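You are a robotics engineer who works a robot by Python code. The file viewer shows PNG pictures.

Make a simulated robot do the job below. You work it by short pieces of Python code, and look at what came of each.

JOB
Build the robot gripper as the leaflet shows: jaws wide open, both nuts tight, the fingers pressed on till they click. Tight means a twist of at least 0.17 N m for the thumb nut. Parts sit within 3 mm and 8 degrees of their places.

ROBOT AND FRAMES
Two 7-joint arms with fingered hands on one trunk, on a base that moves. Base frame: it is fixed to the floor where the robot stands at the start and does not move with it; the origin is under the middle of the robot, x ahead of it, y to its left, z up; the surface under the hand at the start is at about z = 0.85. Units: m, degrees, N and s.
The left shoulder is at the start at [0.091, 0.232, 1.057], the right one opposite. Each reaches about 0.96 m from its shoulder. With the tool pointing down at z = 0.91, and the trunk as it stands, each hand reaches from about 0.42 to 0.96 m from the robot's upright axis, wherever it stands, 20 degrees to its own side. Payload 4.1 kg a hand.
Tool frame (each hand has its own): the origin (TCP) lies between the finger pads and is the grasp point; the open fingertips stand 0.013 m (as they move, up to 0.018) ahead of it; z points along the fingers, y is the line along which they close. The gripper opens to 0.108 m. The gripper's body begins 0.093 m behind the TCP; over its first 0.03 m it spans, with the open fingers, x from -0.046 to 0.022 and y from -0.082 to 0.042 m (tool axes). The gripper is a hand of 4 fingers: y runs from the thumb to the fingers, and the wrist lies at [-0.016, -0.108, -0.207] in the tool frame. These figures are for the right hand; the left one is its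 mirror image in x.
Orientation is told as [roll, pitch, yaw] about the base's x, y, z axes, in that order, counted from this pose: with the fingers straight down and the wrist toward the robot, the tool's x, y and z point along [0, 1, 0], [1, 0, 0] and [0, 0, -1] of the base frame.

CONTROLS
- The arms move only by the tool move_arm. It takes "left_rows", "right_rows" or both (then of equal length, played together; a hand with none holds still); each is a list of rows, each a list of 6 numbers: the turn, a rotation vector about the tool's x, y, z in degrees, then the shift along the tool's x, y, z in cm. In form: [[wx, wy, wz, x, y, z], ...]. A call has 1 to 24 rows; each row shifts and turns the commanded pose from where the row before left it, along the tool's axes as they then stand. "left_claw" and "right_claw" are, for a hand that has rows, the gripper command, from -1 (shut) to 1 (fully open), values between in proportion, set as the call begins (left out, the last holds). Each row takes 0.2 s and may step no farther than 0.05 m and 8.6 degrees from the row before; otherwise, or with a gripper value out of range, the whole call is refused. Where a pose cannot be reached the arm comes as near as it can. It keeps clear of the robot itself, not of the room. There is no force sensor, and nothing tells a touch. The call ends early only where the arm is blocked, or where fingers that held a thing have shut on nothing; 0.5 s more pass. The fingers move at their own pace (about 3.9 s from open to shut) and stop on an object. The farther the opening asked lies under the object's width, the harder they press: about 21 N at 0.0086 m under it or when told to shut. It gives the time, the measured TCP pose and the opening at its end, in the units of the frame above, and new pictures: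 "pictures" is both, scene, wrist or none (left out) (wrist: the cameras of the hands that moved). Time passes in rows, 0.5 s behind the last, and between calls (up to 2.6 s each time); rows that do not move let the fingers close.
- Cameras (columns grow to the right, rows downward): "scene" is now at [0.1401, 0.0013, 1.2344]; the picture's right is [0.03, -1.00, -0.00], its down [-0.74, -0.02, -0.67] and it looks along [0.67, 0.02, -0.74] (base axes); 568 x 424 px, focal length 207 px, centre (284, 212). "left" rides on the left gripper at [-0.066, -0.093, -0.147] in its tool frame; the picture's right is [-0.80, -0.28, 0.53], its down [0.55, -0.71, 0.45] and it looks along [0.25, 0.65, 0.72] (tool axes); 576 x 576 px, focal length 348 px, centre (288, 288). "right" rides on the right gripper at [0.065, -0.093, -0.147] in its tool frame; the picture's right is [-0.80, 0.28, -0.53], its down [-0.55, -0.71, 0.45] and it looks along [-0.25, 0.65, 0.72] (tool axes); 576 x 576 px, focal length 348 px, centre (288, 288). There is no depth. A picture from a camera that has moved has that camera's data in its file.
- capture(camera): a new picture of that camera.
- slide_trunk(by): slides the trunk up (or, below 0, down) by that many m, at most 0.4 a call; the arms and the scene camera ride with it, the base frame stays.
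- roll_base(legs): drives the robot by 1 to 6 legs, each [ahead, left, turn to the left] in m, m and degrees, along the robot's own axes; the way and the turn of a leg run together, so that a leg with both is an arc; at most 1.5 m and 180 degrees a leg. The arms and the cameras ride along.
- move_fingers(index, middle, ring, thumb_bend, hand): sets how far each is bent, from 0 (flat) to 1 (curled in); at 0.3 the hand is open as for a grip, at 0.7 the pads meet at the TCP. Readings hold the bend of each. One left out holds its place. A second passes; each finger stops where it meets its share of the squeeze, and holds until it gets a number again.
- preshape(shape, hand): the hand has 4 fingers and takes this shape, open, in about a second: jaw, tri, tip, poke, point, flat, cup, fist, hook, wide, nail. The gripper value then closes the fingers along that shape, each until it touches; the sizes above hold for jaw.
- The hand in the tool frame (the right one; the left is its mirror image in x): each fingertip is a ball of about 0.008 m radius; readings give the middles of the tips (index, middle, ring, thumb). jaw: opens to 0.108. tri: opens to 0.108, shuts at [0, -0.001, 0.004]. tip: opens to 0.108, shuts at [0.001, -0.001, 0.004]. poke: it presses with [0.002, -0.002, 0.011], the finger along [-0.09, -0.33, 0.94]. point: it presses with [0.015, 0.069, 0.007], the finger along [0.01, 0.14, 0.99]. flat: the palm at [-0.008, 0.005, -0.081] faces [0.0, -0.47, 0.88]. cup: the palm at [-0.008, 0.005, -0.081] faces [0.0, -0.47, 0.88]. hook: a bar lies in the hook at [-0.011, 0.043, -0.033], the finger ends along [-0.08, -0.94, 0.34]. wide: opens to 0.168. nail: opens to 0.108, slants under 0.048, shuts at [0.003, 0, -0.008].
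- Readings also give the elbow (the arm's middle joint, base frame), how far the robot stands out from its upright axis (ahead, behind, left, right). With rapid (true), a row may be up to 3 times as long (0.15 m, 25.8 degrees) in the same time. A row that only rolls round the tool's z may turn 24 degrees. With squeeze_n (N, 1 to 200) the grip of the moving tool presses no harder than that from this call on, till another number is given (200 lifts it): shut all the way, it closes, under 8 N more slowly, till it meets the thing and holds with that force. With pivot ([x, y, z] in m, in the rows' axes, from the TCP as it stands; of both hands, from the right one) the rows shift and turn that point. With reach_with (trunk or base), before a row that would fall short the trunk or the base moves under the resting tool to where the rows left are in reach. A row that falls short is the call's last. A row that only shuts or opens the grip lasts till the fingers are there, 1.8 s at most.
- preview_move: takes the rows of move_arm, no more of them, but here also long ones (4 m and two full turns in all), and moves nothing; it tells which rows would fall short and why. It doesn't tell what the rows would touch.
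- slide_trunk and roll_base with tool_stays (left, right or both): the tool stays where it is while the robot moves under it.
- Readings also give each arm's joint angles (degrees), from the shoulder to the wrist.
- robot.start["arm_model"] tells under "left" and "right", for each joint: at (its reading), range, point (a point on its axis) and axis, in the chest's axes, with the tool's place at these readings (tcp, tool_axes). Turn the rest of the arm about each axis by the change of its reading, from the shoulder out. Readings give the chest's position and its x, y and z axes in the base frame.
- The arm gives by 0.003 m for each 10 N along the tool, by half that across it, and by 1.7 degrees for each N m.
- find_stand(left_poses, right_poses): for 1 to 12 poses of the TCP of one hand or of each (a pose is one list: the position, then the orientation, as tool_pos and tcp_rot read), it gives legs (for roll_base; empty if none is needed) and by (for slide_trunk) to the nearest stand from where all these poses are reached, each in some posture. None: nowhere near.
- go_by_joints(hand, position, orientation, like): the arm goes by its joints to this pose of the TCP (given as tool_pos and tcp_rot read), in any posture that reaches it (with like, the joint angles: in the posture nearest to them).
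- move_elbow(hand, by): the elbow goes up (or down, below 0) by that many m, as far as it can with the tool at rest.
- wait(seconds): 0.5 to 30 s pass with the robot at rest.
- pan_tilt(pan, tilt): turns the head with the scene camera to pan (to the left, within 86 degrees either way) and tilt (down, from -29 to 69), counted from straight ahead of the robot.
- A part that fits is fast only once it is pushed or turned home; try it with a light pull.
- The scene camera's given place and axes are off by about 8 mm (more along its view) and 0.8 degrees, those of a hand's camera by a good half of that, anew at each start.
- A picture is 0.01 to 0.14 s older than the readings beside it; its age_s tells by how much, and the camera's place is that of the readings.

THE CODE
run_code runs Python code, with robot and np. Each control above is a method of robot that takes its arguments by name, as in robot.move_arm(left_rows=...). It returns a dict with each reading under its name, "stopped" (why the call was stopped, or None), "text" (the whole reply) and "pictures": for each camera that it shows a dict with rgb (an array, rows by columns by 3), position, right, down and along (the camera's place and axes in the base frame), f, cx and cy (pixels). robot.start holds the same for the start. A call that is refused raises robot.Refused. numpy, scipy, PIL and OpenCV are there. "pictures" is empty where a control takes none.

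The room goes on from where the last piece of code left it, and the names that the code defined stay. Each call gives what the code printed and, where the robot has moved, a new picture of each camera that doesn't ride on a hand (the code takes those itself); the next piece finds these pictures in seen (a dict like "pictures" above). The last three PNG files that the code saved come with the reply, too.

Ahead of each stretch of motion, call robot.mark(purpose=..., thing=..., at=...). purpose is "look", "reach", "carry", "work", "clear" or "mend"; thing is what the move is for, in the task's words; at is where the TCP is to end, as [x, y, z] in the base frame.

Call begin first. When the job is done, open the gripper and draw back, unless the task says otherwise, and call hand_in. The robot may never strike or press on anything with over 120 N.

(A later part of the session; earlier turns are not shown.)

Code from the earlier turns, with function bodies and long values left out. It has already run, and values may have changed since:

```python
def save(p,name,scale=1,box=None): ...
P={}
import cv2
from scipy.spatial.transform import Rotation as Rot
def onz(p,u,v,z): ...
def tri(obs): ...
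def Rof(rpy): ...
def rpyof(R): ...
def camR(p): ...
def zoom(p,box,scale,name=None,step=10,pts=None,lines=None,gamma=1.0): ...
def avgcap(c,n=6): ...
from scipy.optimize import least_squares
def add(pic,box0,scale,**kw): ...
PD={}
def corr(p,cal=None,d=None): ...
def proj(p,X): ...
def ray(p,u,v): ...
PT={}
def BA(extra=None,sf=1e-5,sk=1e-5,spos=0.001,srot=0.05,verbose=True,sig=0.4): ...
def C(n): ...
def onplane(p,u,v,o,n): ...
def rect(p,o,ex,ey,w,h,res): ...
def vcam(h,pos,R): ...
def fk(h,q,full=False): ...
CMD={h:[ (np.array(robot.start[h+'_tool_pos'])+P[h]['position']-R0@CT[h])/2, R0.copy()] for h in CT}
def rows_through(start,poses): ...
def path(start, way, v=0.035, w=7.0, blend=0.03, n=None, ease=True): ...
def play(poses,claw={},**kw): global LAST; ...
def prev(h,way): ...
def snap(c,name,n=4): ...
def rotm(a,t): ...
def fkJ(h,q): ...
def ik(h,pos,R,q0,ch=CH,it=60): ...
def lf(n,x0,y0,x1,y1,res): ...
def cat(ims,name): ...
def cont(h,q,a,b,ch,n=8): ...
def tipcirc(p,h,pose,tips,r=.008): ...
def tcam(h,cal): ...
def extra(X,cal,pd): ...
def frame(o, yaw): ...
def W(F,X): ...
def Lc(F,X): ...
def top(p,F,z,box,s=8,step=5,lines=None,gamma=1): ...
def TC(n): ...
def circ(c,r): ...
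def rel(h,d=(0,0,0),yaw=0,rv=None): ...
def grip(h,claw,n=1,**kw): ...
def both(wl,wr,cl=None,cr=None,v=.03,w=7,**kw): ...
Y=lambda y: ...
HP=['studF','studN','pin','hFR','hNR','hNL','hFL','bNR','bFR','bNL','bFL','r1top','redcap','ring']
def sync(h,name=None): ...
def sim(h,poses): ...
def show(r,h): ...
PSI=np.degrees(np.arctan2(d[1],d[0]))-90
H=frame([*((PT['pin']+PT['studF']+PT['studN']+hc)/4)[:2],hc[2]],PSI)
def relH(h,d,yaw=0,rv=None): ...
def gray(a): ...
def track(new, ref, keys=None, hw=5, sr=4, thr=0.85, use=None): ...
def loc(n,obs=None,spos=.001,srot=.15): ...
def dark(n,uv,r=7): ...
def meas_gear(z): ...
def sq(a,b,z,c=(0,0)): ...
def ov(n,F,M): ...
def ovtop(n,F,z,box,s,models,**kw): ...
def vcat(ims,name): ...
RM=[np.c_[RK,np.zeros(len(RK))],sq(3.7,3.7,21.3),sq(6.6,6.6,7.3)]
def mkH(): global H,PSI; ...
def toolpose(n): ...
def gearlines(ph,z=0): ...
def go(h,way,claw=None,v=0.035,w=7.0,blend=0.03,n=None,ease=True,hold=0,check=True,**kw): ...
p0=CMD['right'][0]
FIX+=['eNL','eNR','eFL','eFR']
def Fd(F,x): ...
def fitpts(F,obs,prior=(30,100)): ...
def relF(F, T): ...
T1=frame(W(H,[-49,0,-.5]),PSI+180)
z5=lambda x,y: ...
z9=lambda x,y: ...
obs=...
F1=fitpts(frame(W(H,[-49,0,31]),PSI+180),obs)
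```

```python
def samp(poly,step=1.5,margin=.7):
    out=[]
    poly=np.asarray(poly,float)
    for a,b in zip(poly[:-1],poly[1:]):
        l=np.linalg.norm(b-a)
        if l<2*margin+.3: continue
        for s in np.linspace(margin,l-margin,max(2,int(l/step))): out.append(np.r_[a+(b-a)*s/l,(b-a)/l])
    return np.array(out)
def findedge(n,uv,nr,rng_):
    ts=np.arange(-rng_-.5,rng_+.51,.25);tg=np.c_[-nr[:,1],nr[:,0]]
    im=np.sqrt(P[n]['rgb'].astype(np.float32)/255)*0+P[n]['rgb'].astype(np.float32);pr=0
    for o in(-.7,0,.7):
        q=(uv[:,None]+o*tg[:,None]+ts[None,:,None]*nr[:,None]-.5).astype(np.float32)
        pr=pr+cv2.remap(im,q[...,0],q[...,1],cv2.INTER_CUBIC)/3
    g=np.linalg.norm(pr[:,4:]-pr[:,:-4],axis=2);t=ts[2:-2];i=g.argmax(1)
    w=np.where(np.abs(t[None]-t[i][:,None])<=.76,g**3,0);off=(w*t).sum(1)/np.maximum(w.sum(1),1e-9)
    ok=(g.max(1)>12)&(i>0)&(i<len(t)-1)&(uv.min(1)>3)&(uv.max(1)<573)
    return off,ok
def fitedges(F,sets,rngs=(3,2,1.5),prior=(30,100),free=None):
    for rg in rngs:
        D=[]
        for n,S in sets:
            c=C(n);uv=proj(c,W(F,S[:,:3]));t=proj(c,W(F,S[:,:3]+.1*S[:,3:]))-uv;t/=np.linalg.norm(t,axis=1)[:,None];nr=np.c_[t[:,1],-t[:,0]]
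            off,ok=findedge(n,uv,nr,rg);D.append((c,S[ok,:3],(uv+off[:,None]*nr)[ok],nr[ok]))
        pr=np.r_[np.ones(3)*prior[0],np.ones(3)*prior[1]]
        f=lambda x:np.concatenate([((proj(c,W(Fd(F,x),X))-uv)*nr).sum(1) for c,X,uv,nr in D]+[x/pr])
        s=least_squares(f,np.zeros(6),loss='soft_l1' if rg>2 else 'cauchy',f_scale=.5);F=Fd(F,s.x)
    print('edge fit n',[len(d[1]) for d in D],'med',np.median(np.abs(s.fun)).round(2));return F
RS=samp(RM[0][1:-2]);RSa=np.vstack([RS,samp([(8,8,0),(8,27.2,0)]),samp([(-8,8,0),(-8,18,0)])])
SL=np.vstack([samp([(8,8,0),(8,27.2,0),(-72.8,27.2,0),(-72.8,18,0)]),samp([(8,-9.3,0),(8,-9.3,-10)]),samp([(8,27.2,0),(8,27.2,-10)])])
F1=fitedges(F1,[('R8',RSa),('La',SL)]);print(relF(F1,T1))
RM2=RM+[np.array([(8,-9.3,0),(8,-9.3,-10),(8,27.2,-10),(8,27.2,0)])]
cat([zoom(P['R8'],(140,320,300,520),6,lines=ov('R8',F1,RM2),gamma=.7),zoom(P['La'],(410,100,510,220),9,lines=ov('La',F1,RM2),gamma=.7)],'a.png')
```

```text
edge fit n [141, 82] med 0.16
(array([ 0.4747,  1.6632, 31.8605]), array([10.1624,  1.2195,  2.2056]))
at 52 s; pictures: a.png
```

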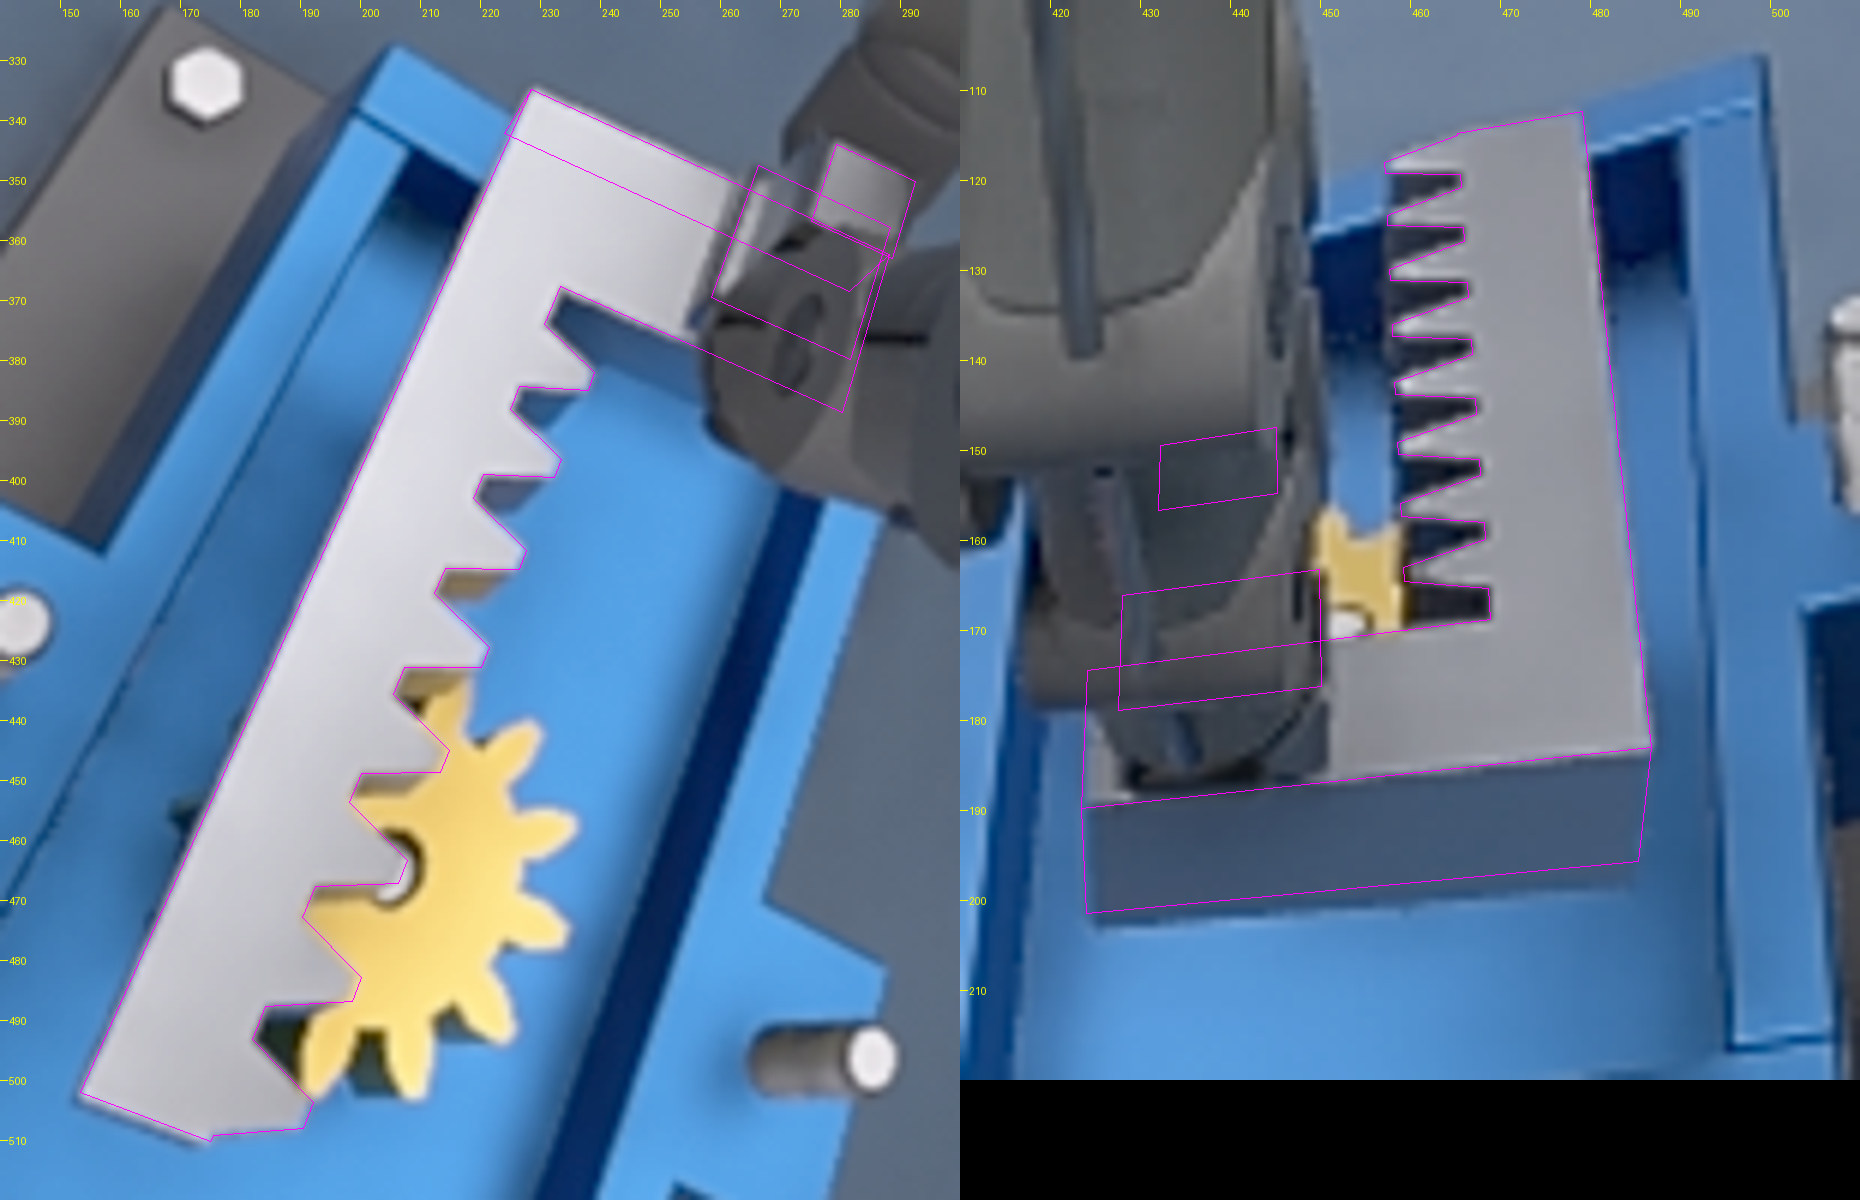

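```python
def aim(h,n,F,T,dz=0,gain=(1,1,1)):
    tp,tR=toolpose(n);rv=H[1].T@Rot.from_matrix(T[1]@F[1].T).as_rotvec();dR=Rot.from_rotvec(H[1]@(rv*np.array(gain))).as_matrix()
    new=T[0]+[0,0,dz/1000]+dR@(tp-F[0]);return (CMD[h][0]+new-tp,dR@CMD[h][1])
def inhand(n,F): tp,tR=toolpose(n);return tR.T@(F[0]-tp),tR.T@F[1]
def fromhand(n,G): tp,tR=toolpose(n);return tp+tR@G[0],tR@G[1]
def look(rref,lref='L9',keys=None):
    snap('left','La');snap('right','Ra');PD.pop('Ra',None)
    loc('La',track('La',lref,keys or FIX));loc('Ra',track('Ra',rref,keys or FIX,sr=6),spos=.0015)
G1=inhand('R8',F1)
r=go('right',[aim('right','R8',F1,T1,16)],v=.008,w=4,hold=1)
look('R8')
F1=fitedges(fromhand('Ra',G1),[('Ra',RSa),('La',SL)],rngs=(4,3,2,1.5));print(relF(F1,T1))
cat([zoom(P['Ra'],(120,300,300,540),5,lines=ov('Ra',F1,RM),gamma=.7),zoom(P['La'],(400,100,540,240),7,lines=ov('La',F1,RM),gamma=.7)],'a.png')
```

```text
right t 53.3 pos [0.4469, 0.166, 0.9435] rot [10.1, 1.4, 97.9] err mm [ 0.4 -0.9  1.4] cmd rot [10.1  1.4 97.7] gap 0.0049 q [ 79.  21. -64.  90.  99. -65. -15.] elb [ 0.37 -0.25  1.13] stopped None
La cam-derived tool err mm [1.4 1.1 0.1] deg [ 0.16 -0.13 -0.26]
Ra cam-derived tool err mm [-0.9 -0.9  1.6] deg [ 0.03 -0.09  0.2 ]
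La loc [-0.11 -0.02 -0.02] [-0.7 -0.6 -0. ] {'studN': 0.3, 'hNL': 0.3, 'hFL': 0.2, 'bNL': 0.1, 'bFL': 0.1, 'eNL': 0.6, 'eNR': 0.4}
Ra loc [-0.02 -0.04 -0.02] [ 1.4 -0.7 -0.8] {'studF': 0.1, 'bNL': 0.2, 'hNL': 0.1, 'eNL': 0.3, 'eNR': 0.4, 'eFL': 0.1, 'eFR': 0.2}
edge fit n [141, 83] med 0.14
(array([-0.4198,  0.9733, 15.7978]), array([ 1.2527, -0.3219,  0.4157]))
at 53 s; pictures: scene, a.png
```

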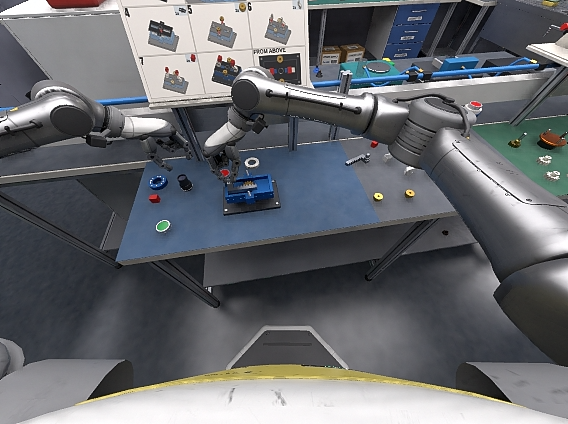

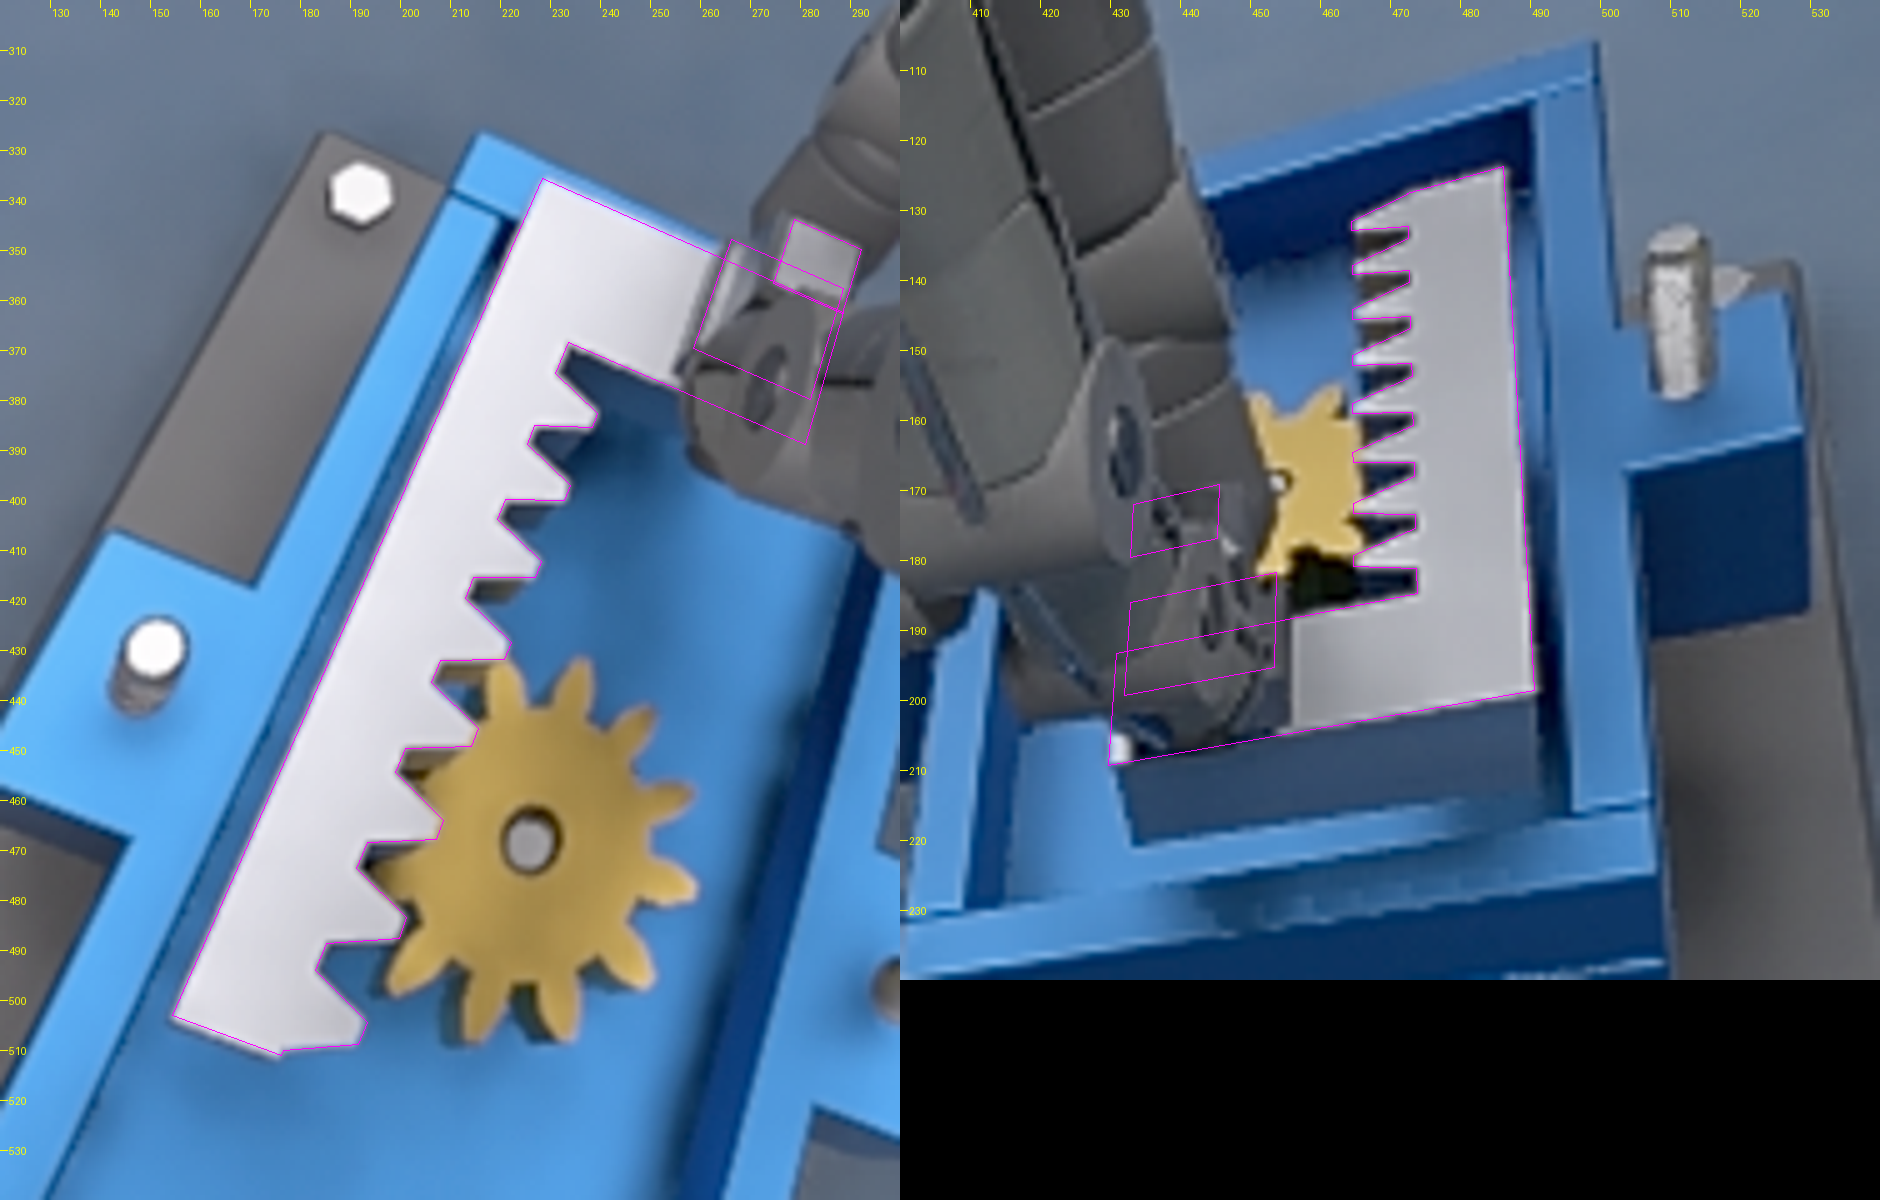

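```python
top(C('Ra'),H,-.4,(-62,-34,25,32),17,gamma=.8,lines=[gearlines(4),sq(58.5,27.8,0),Lc(H,W(T1,RM[0]))]).save('a.png')
```

```text
at 53 s; pictures: a.png
```

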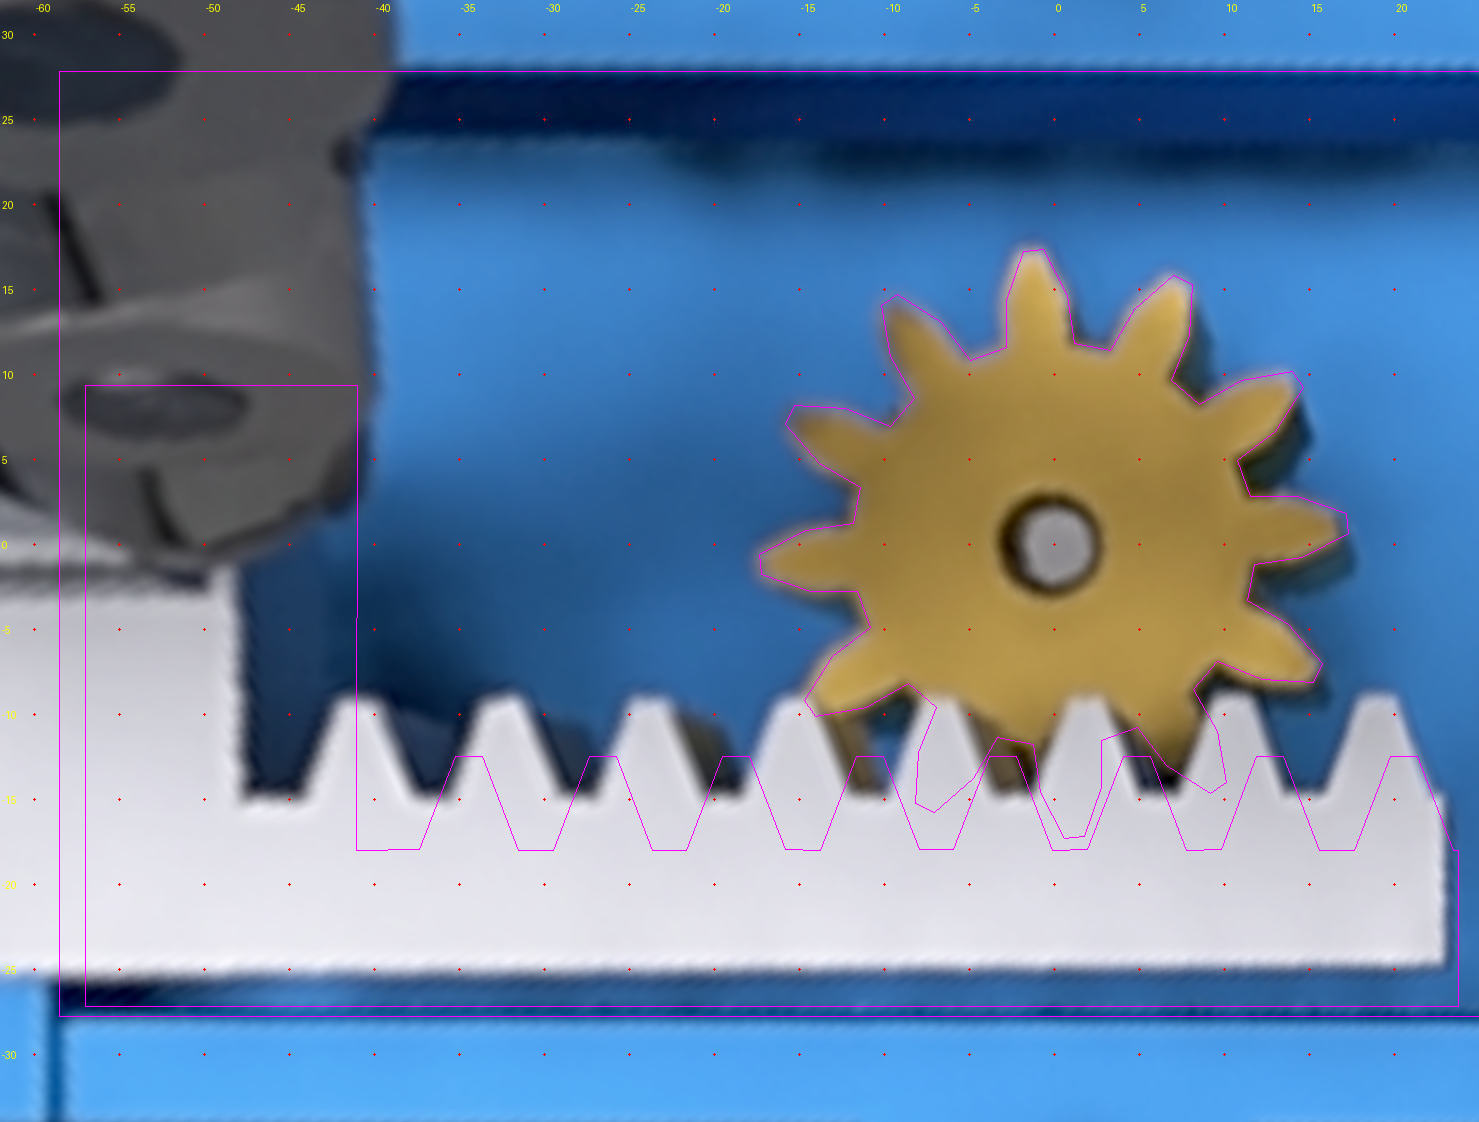

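```python
T1=frame(W(H,[-49.1,0,-.5]),PSI+180)
def step1(dz,gain=(1,1,1),v=.004):
    global F1,G1
    G1=inhand('Ra',F1)
    r=go('right',[aim('right','Ra',F1,T1,dz,gain)],v=v,w=4,ease=False,check=False)
    look('R8')
    F1=fitedges(fromhand('Ra',G1),[('Ra',RSa),('La',SL)],rngs=(4,3,2,1.5));print(relF(F1,T1))
step1(13.6)
```

```text
right t 54.0 pos [0.445, 0.1647, 0.9394] rot [11.5, 1.2, 97.5] err mm [-1.  -1.7 -0.5] cmd rot [11.4  1.1 97.4] gap 0.0049 q [ 79.  20. -64.  90. 100. -66. -15.] elb [ 0.37 -0.25  1.13] stopped None
La cam-derived tool err mm [1.6 1.  0. ] deg [ 0.15 -0.13 -0.27]
Ra cam-derived tool err mm [-1.7 -0.1  1.9] deg [-0.04 -0.04  0.09]
La loc [-0.1  -0.01 -0.02] [-0.8 -0.6  0. ] {'studN': 0.3, 'hNL': 0.3, 'hFL': 0.2, 'bNL': 0.1, 'bFL': 0.1, 'eNL': 0.6, 'eNR': 0.3}
Ra loc [-0.01 -0.02  0.01] [ 1.3 -0.9 -0.8] {'studF': 0.1, 'bNL': 0.2, 'hNL': 0.2, 'eNL': 0.2, 'eNR': 0.4, 'eFL': 0.0, 'eFR': 0.3}
edge fit n [141, 83] med 0.11
(array([-0.812 , -0.7226, 13.4502]), array([-1.6097,  0.1155, -0.0259]))
at 54 s; pictures: scene
```

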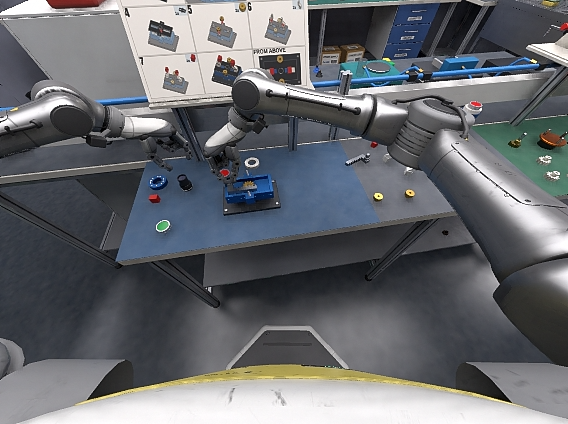

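```python
look('R8')
F1=fitedges(F1,[('Ra',RSa),('La',SL)],rngs=(3,2,1.5));print(relF(F1,T1));print('vs in-hand before',relF(F1,fromhand('Ra',G1)))
RM2=RM+[np.array([(8,-9.3,0),(8,-9.3,-12),(8,27.2,-12),(8,27.2,0)])]
cat([zoom(P['Ra'],(120,300,300,540),5,lines=ov('Ra',F1,RM),gamma=.7),zoom(P['La'],(400,100,540,240),7,lines=ov('La',F1,RM2),gamma=.7)],'a.png')
```

```text
La cam-derived tool err mm [1.6 1.  0. ] deg [ 0.15 -0.13 -0.27]
Ra cam-derived tool err mm [-1.7 -0.1  1.9] deg [-0.04 -0.04  0.09]
La loc [-0.11 -0.01 -0.01] [-0.8 -0.5  0. ] {'studN': 0.3, 'hNL': 0.3, 'hFL': 0.2, 'bNL': 0.1, 'bFL': 0.1, 'eNL': 0.6, 'eNR': 0.4}
Ra loc [-0.01 -0.02  0.02] [ 1.3 -0.9 -0.8] {'studF': 0.1, 'bNL': 0.2, 'hNL': 0.2, 'eNL': 0.2, 'eNR': 0.4, 'eFL': 0.0, 'eFR': 0.3}
edge fit n [141, 82] med 0.11
(array([-0.8077, -0.7168, 13.4597]), array([-1.5538,  0.1025, -0.0209]))
vs in-hand before (array([-0.0208,  0.0387, -0.4928]), array([-1.4851,  0.1555,  0.0438]))
at 54 s; pictures: a.png
```

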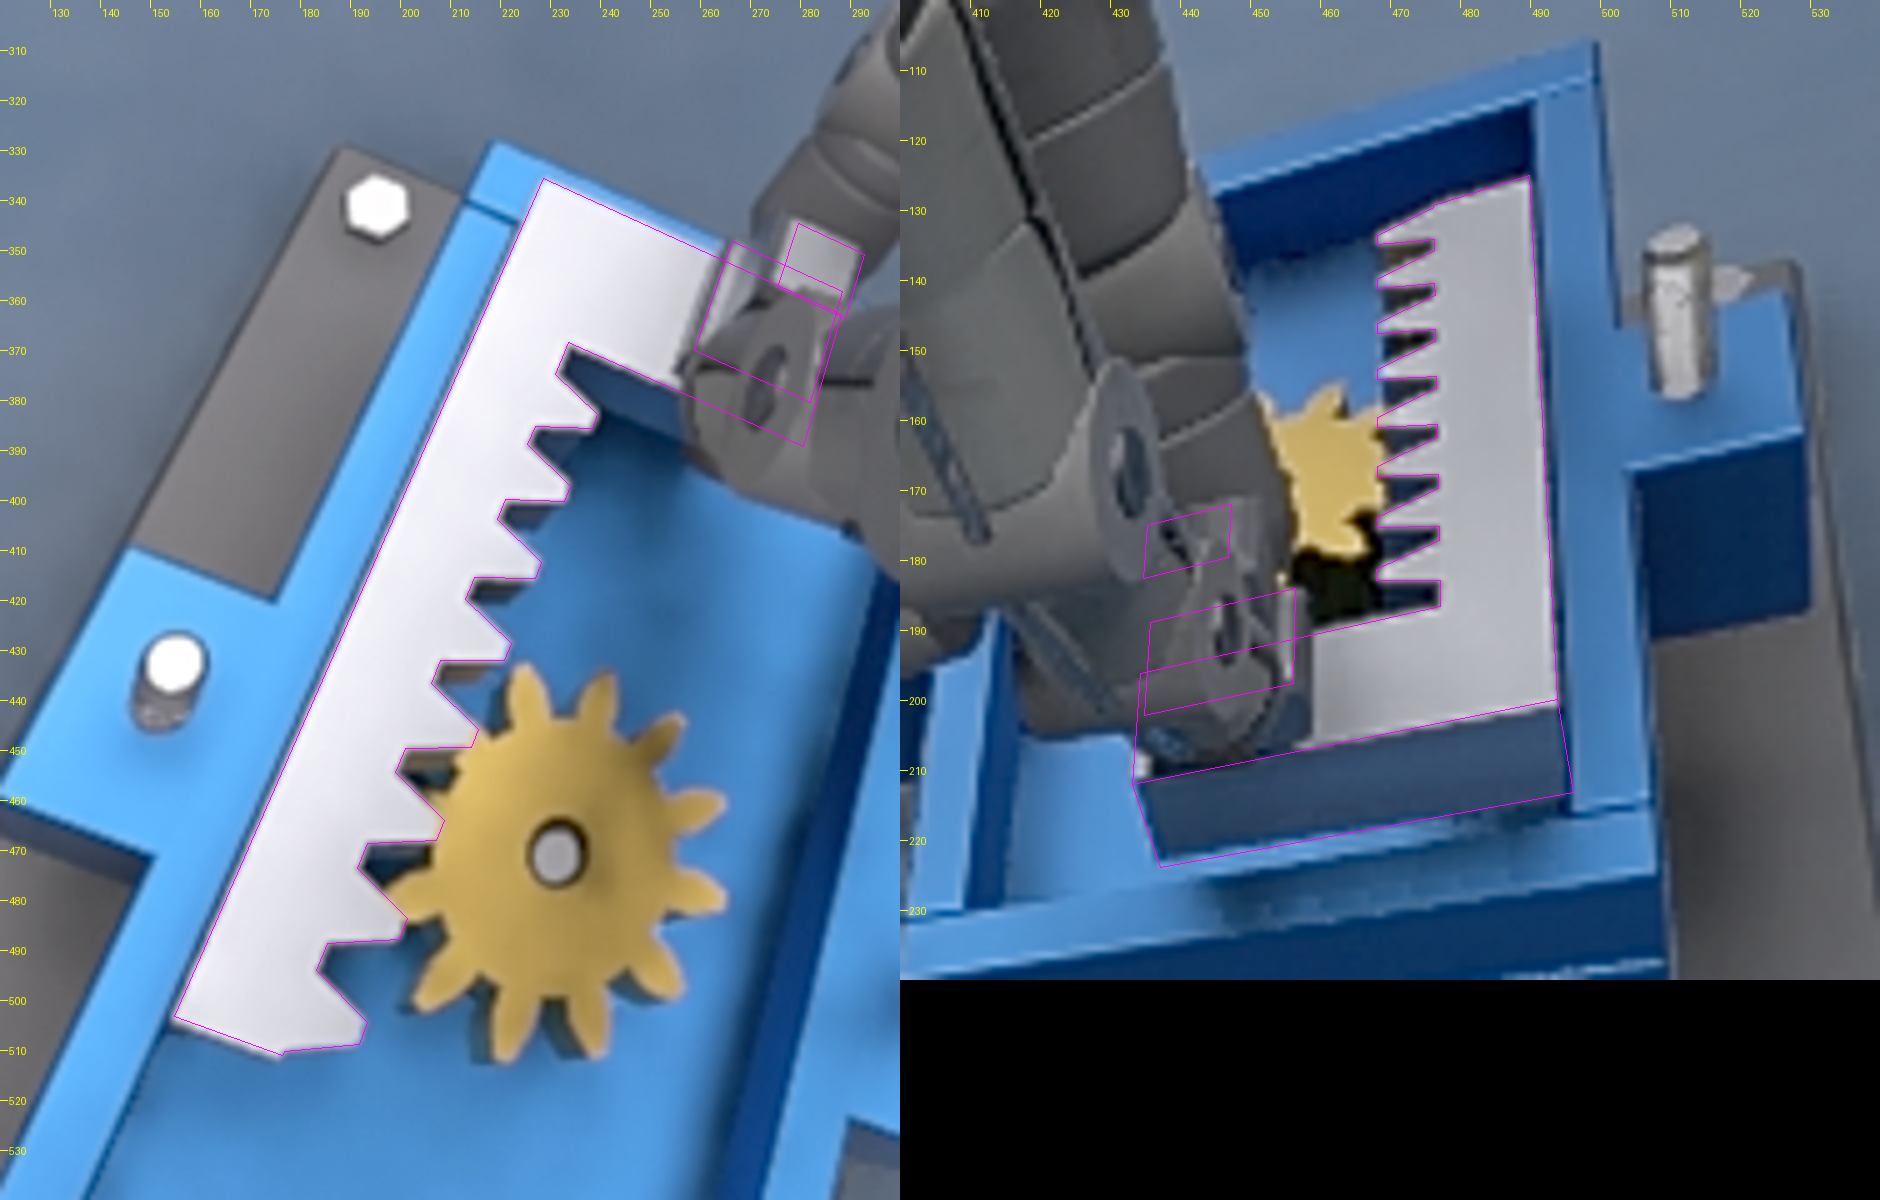

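```python
T1=frame(W(H,[-49.1,0.1,-.5]),PSI+180)
step1(12.8,gain=(0,0,0))
```

```text
right t 54.7 pos [0.4471, 0.1651, 0.9391] rot [11.3, 1.3, 97.5] err mm [ 0.2 -0.6 -0.1] cmd rot [11.4  1.1 97.4] gap 0.0049 q [ 79.  20. -64.  90. 100. -66. -15.] elb [ 0.37 -0.25  1.13] stopped None
La cam-derived tool err mm [1.5 1.  0.1] deg [ 0.15 -0.13 -0.27]
Ra cam-derived tool err mm [ 0.1 -0.1  1.1] deg [-0.1  -0.13  0.04]
La loc [-0.11 -0.   -0.02] [-0.8 -0.5  0. ] {'studN': 0.2, 'hNL': 0.3, 'hFL': 0.1, 'bNL': 0.1, 'bFL': 0.1, 'eNL': 0.5, 'eNR': 0.4}
Ra loc [0.   0.02 0.05] [ 0.1 -1.4 -0.2] {'studF': 0.1, 'bNL': 0.1, 'hNL': 0.2, 'eNL': 0.2, 'eNR': 0.5, 'eFL': 0.0, 'eFR': 0.3}
edge fit n [141, 83] med 0.2
(array([ 0.6396,  0.2687, 13.0885]), array([ 0.0743, -0.1068, -0.0651]))
at 55 s; pictures: scene
```

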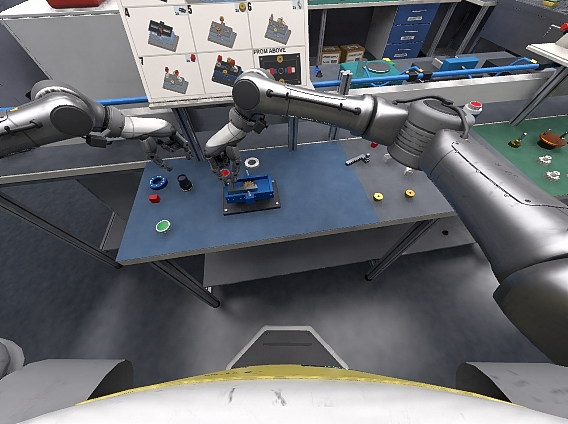

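```python
def meas1():
    global F1,G1
    look('R8')
    F1=fitedges(fromhand('Ra',G1),[('Ra',RSa),('La',SL)],rngs=(4,3,2,1.5),prior=(1,3));print(relF(F1,T1),'in-hand change',relF(F1,fromhand('Ra',G1)))
    cat([zoom(P['Ra'],(120,300,300,540),4,lines=ov('Ra',F1,RM[:1]),gamma=.7),zoom(P['La'],(400,100,540,240),6,gamma=.7)],'a.png')
G1=inhand('Ra',F1)
r=play({'right':[relH('right',(-.4,-.15,0)),relH('right',(-.4,-.15,-2)),relH('right',(-.4,-.15,-4))]})
meas1()
```

```text
right t 55.8 pos [0.4469, 0.1648, 0.9344] rot [11.3, 1.3, 97.5] err mm [ 0.2 -1.3 -0.8] cmd rot [11.4  1.1 97.4] gap 0.0049 q [ 78.  20. -64.  90.  99. -65. -15.] elb [ 0.37 -0.25  1.12] stopped None
La cam-derived tool err mm [1.4 1.  0.1] deg [ 0.16 -0.13 -0.27]
Ra cam-derived tool err mm [-0.2 -2.   1.4] deg [-0.06 -0.16  0.07]
La loc [-0.11  0.   -0.  ] [-0.8 -0.5  0.1] {'studN': 0.3, 'hNL': 0.3, 'hFL': 0.1, 'bNL': 0.1, 'bFL': 0.1, 'eNL': 0.6, 'eNR': 0.3}
Ra loc [0.   0.01 0.03] [ 0.2  0.2 -0.5] {'studF': 0.1, 'bNL': 0.2, 'hNL': 0.2, 'eNL': 0.3, 'eNR': 0.4, 'eFL': 0.0, 'eFR': 0.2}
edge fit n [141, 79] med 0.21
(array([ 0.3706, -0.08  ,  8.729 ]), array([-0.812, -0.055, -0.075])) in-hand change (array([-0.0022,  0.0006, -0.3432]), array([-0.9252,  0.0131, -0.0281]))
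at 56 s; pictures: scene, a.png
```

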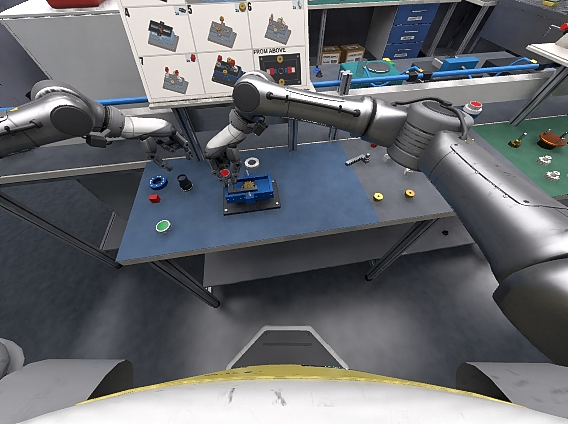

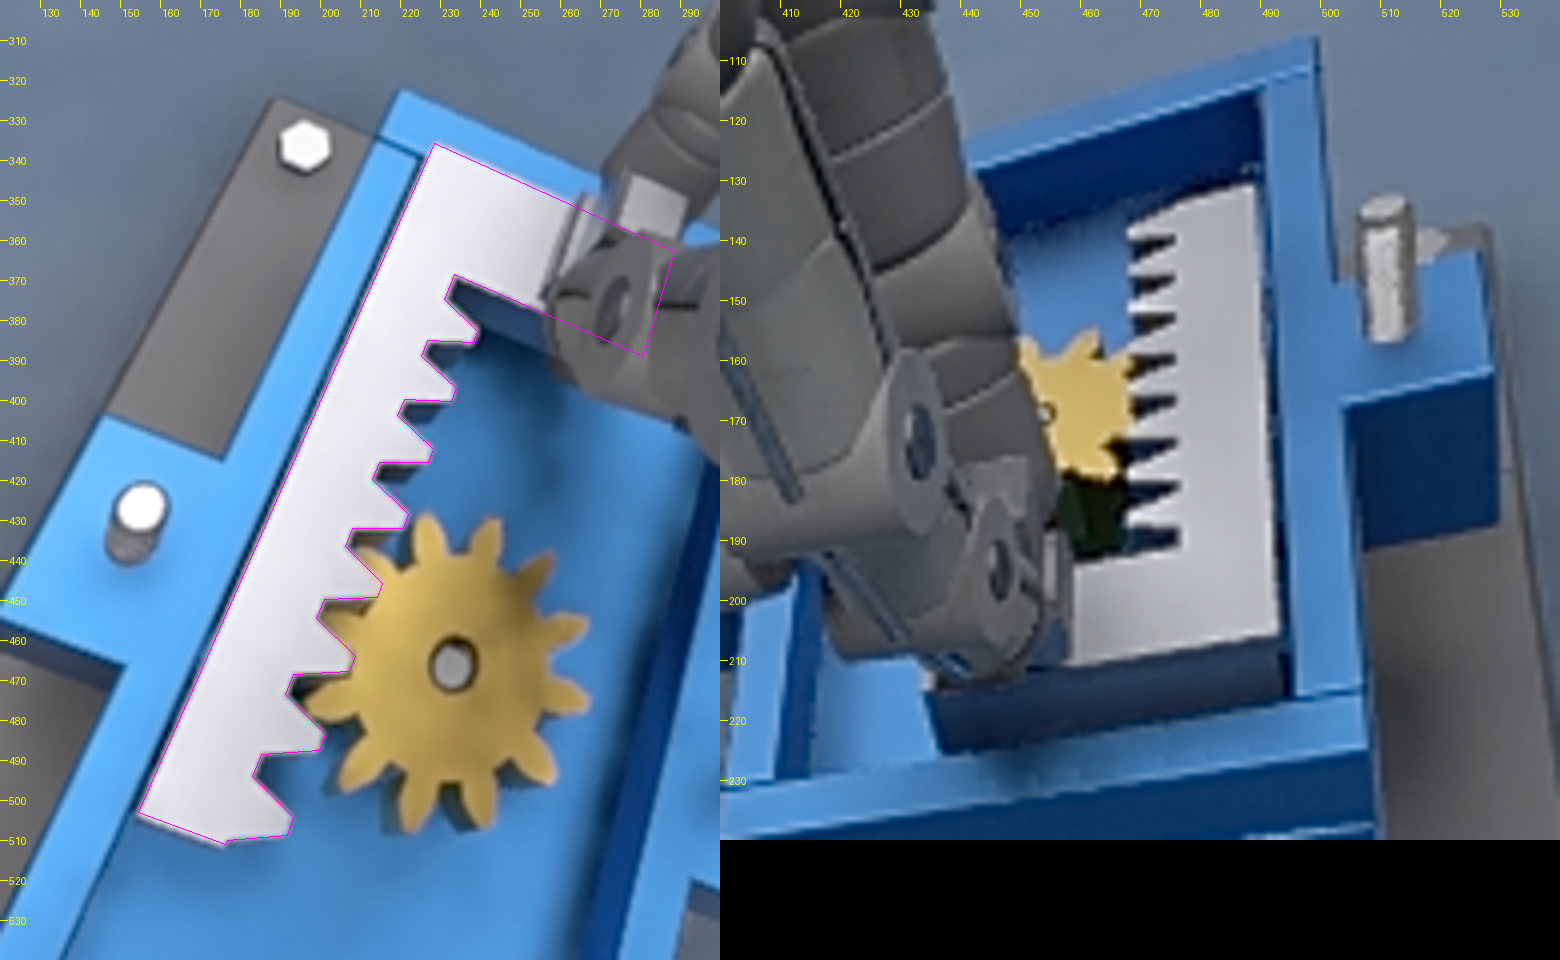

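```python
r=go('right',[relH('right',(0,0,-8.8))],v=.003,ease=False)
meas1()
```

```text
right t 56.9 pos [0.448, 0.1654, 0.9267] rot [11.4, 1.3, 97.5] err mm [ 1.3 -0.7  0.3] cmd rot [11.4  1.1 97.4] gap 0.0049 q [ 78.  20. -66.  89. 100. -64. -16.] elb [ 0.37 -0.25  1.12] stopped None
La cam-derived tool err mm [1.4 1.  0.1] deg [ 0.16 -0.13 -0.27]
Ra cam-derived tool err mm [0.8 0.2 0.1] deg [-0.08 -0.06  0.07]
La loc [-0.12 -0.   -0.01] [-0.7 -0.5  0.1] {'studN': 0.2, 'hNL': 0.3, 'hFL': 0.1, 'bNL': 0.1, 'bFL': 0.1, 'eNL': 0.6, 'eNR': 0.4}
Ra loc [0.01 0.01 0.  ] [ 0.1 -1.4  0.2] {'studF': 0.1, 'bNL': 0.2, 'hNL': 0.2, 'eNL': 0.3, 'eNR': 0.4, 'eFL': 0.0, 'eFR': 0.2}
edge fit n [141, 74] med 0.16
(array([ 0.0474,  0.8991, -0.3477]), array([-0.5171, -0.2067, -0.1169])) in-hand change (array([ 0.0381, -0.0602, -0.0066]), array([-0.5332, -0.1385, -0.0445]))
at 57 s; pictures: scene, a.png
```

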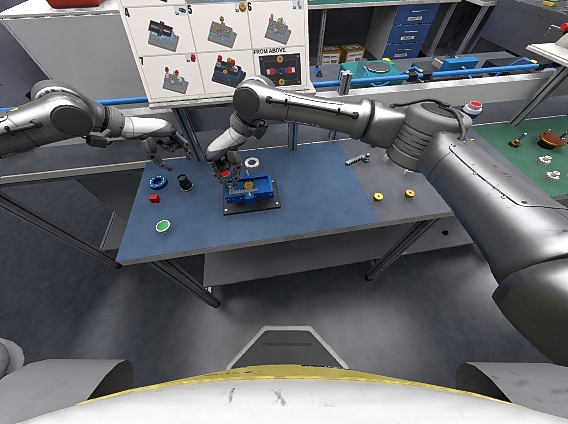

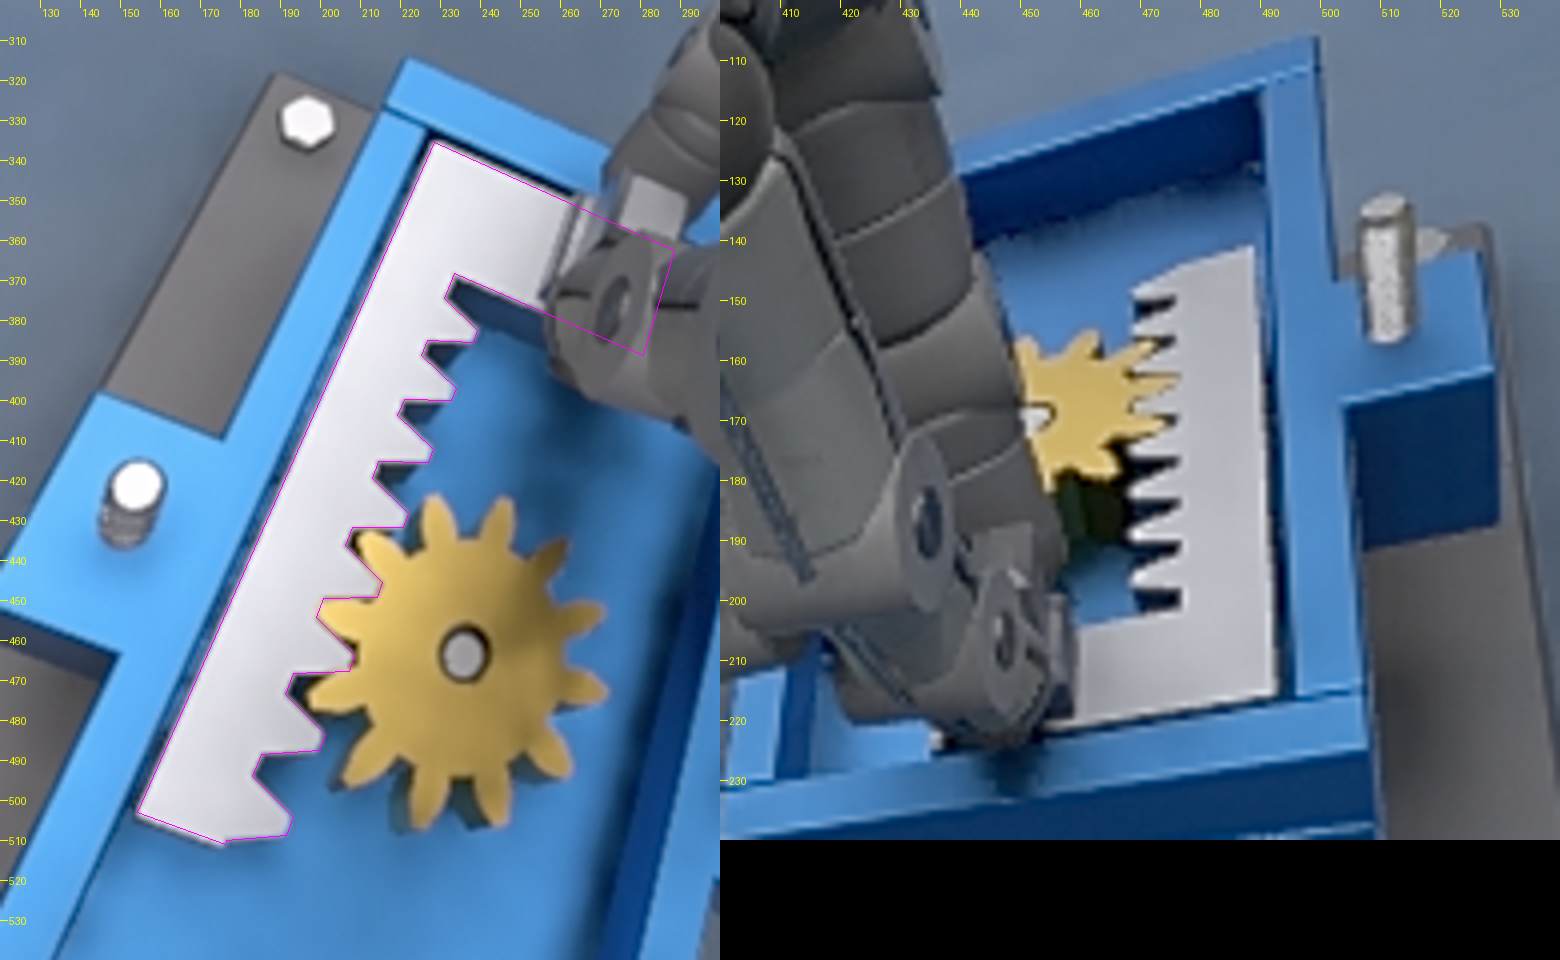

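```python
r=go('right',[relH('right',(0,-.6,-.2))])
robot.mark(purpose="clear",thing="rack",at=(CMD['right'][0]+[0,0,.04]).tolist())
r=grip('right',-.42)
print(PT['r2top'])
K2=frame([*PT['r2top'][:2],PT['r2top'][2]-.0213],31.8)
robot.mark(purpose="reach",thing="rack",at=[*K2[0][:2],.88])
r=go('right',[rel('right',(0,0,40)),([.52,-.08,.968],Y(110)),([*K2[0][:2],.935],Y(121.8)),([*K2[0][:2],.902],Y(121.8))],v=.035,blend=.025,hold=1)
snap('right','R9');snap('left','La');loc('La',track('La','L9',FIX))
OP=['r2top','redR','f1top','f2top','nutA','nutB','bNR','bFR','hNR','hFR','studN','studF','ring']
zoom(P['R9'],(0,0,576,576),3,'a.png',step=20,pts=proj(C('R9'),[PT[k] for k in OP]),lines=ov('R9',K2,RM),gamma=.7)
top(C('La'),H,-.5,(-70,-40,70,40),10,gamma=.8,lines=[gearlines(4),sq(58.5,27.8,0),Lc(H,W(T1,RM[0]))]).save('b.png')
```

```text
right t 57.6 pos [0.4467, 0.1652, 0.9248] rot [11.3, 1.3, 97.5] err mm [ 0.6 -0.8 -1.4] cmd rot [11.4  1.1 97.4] gap 0.0049 q [ 78.  20. -66.  89.  99. -64. -16.] elb [ 0.37 -0.25  1.12] stopped None
right t 59.3 pos [0.4466, 0.1652, 0.9248] rot [11.4, 1.3, 97.5] err mm [ 0.5 -0.8 -1.4] cmd rot [11.4  1.1 97.4] gap 0.0301 q [ 78.  20. -66.  89. 100. -64. -16.] elb [ 0.37 -0.25  1.12] stopped None
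tips [[-0.1, 22.7, 4.7], [-9.3, -4.0, -51.6], [-26.9, -7.9, -60.3], [-1.8, -24.3, 2.7]] [0.58, 0.94, 0.95, 0.59]
[ 0.6209 -0.2755  0.8834]
right t 63.8 pos [0.6203, -0.2763, 0.9021] rot [-0.3, 0.0, 121.7] err mm [-0.6 -0.8  0.1] cmd rot [  0.    0.  121.8] gap 0.0301 q [  72.   40.  -53.   46.  110. -101.  -99.] elb [ 0.34 -0.38  1.14] stopped None
R9 cam-derived tool err mm [-1.3 -1.8 -0.1] deg [ 0.17 -0.16 -0.17]
La cam-derived tool err mm [1.4 0.6 0.2] deg [ 0.17 -0.13 -0.27]
La loc [-0.09 -0.02 -0.01] [-0.9 -0.7  0. ] {'studF': 0.5, 'studN': 0.4, 'hFR': 0.2, 'hNL': 0.3, 'hFL': 0.1, 'bNL': 0.1, 'bFL': 0.2, 'eNL': 0.5, 'eFL': 0.5, 'eFR': 0.3}
at 64 s; pictures: scene, a.png, b.png
```

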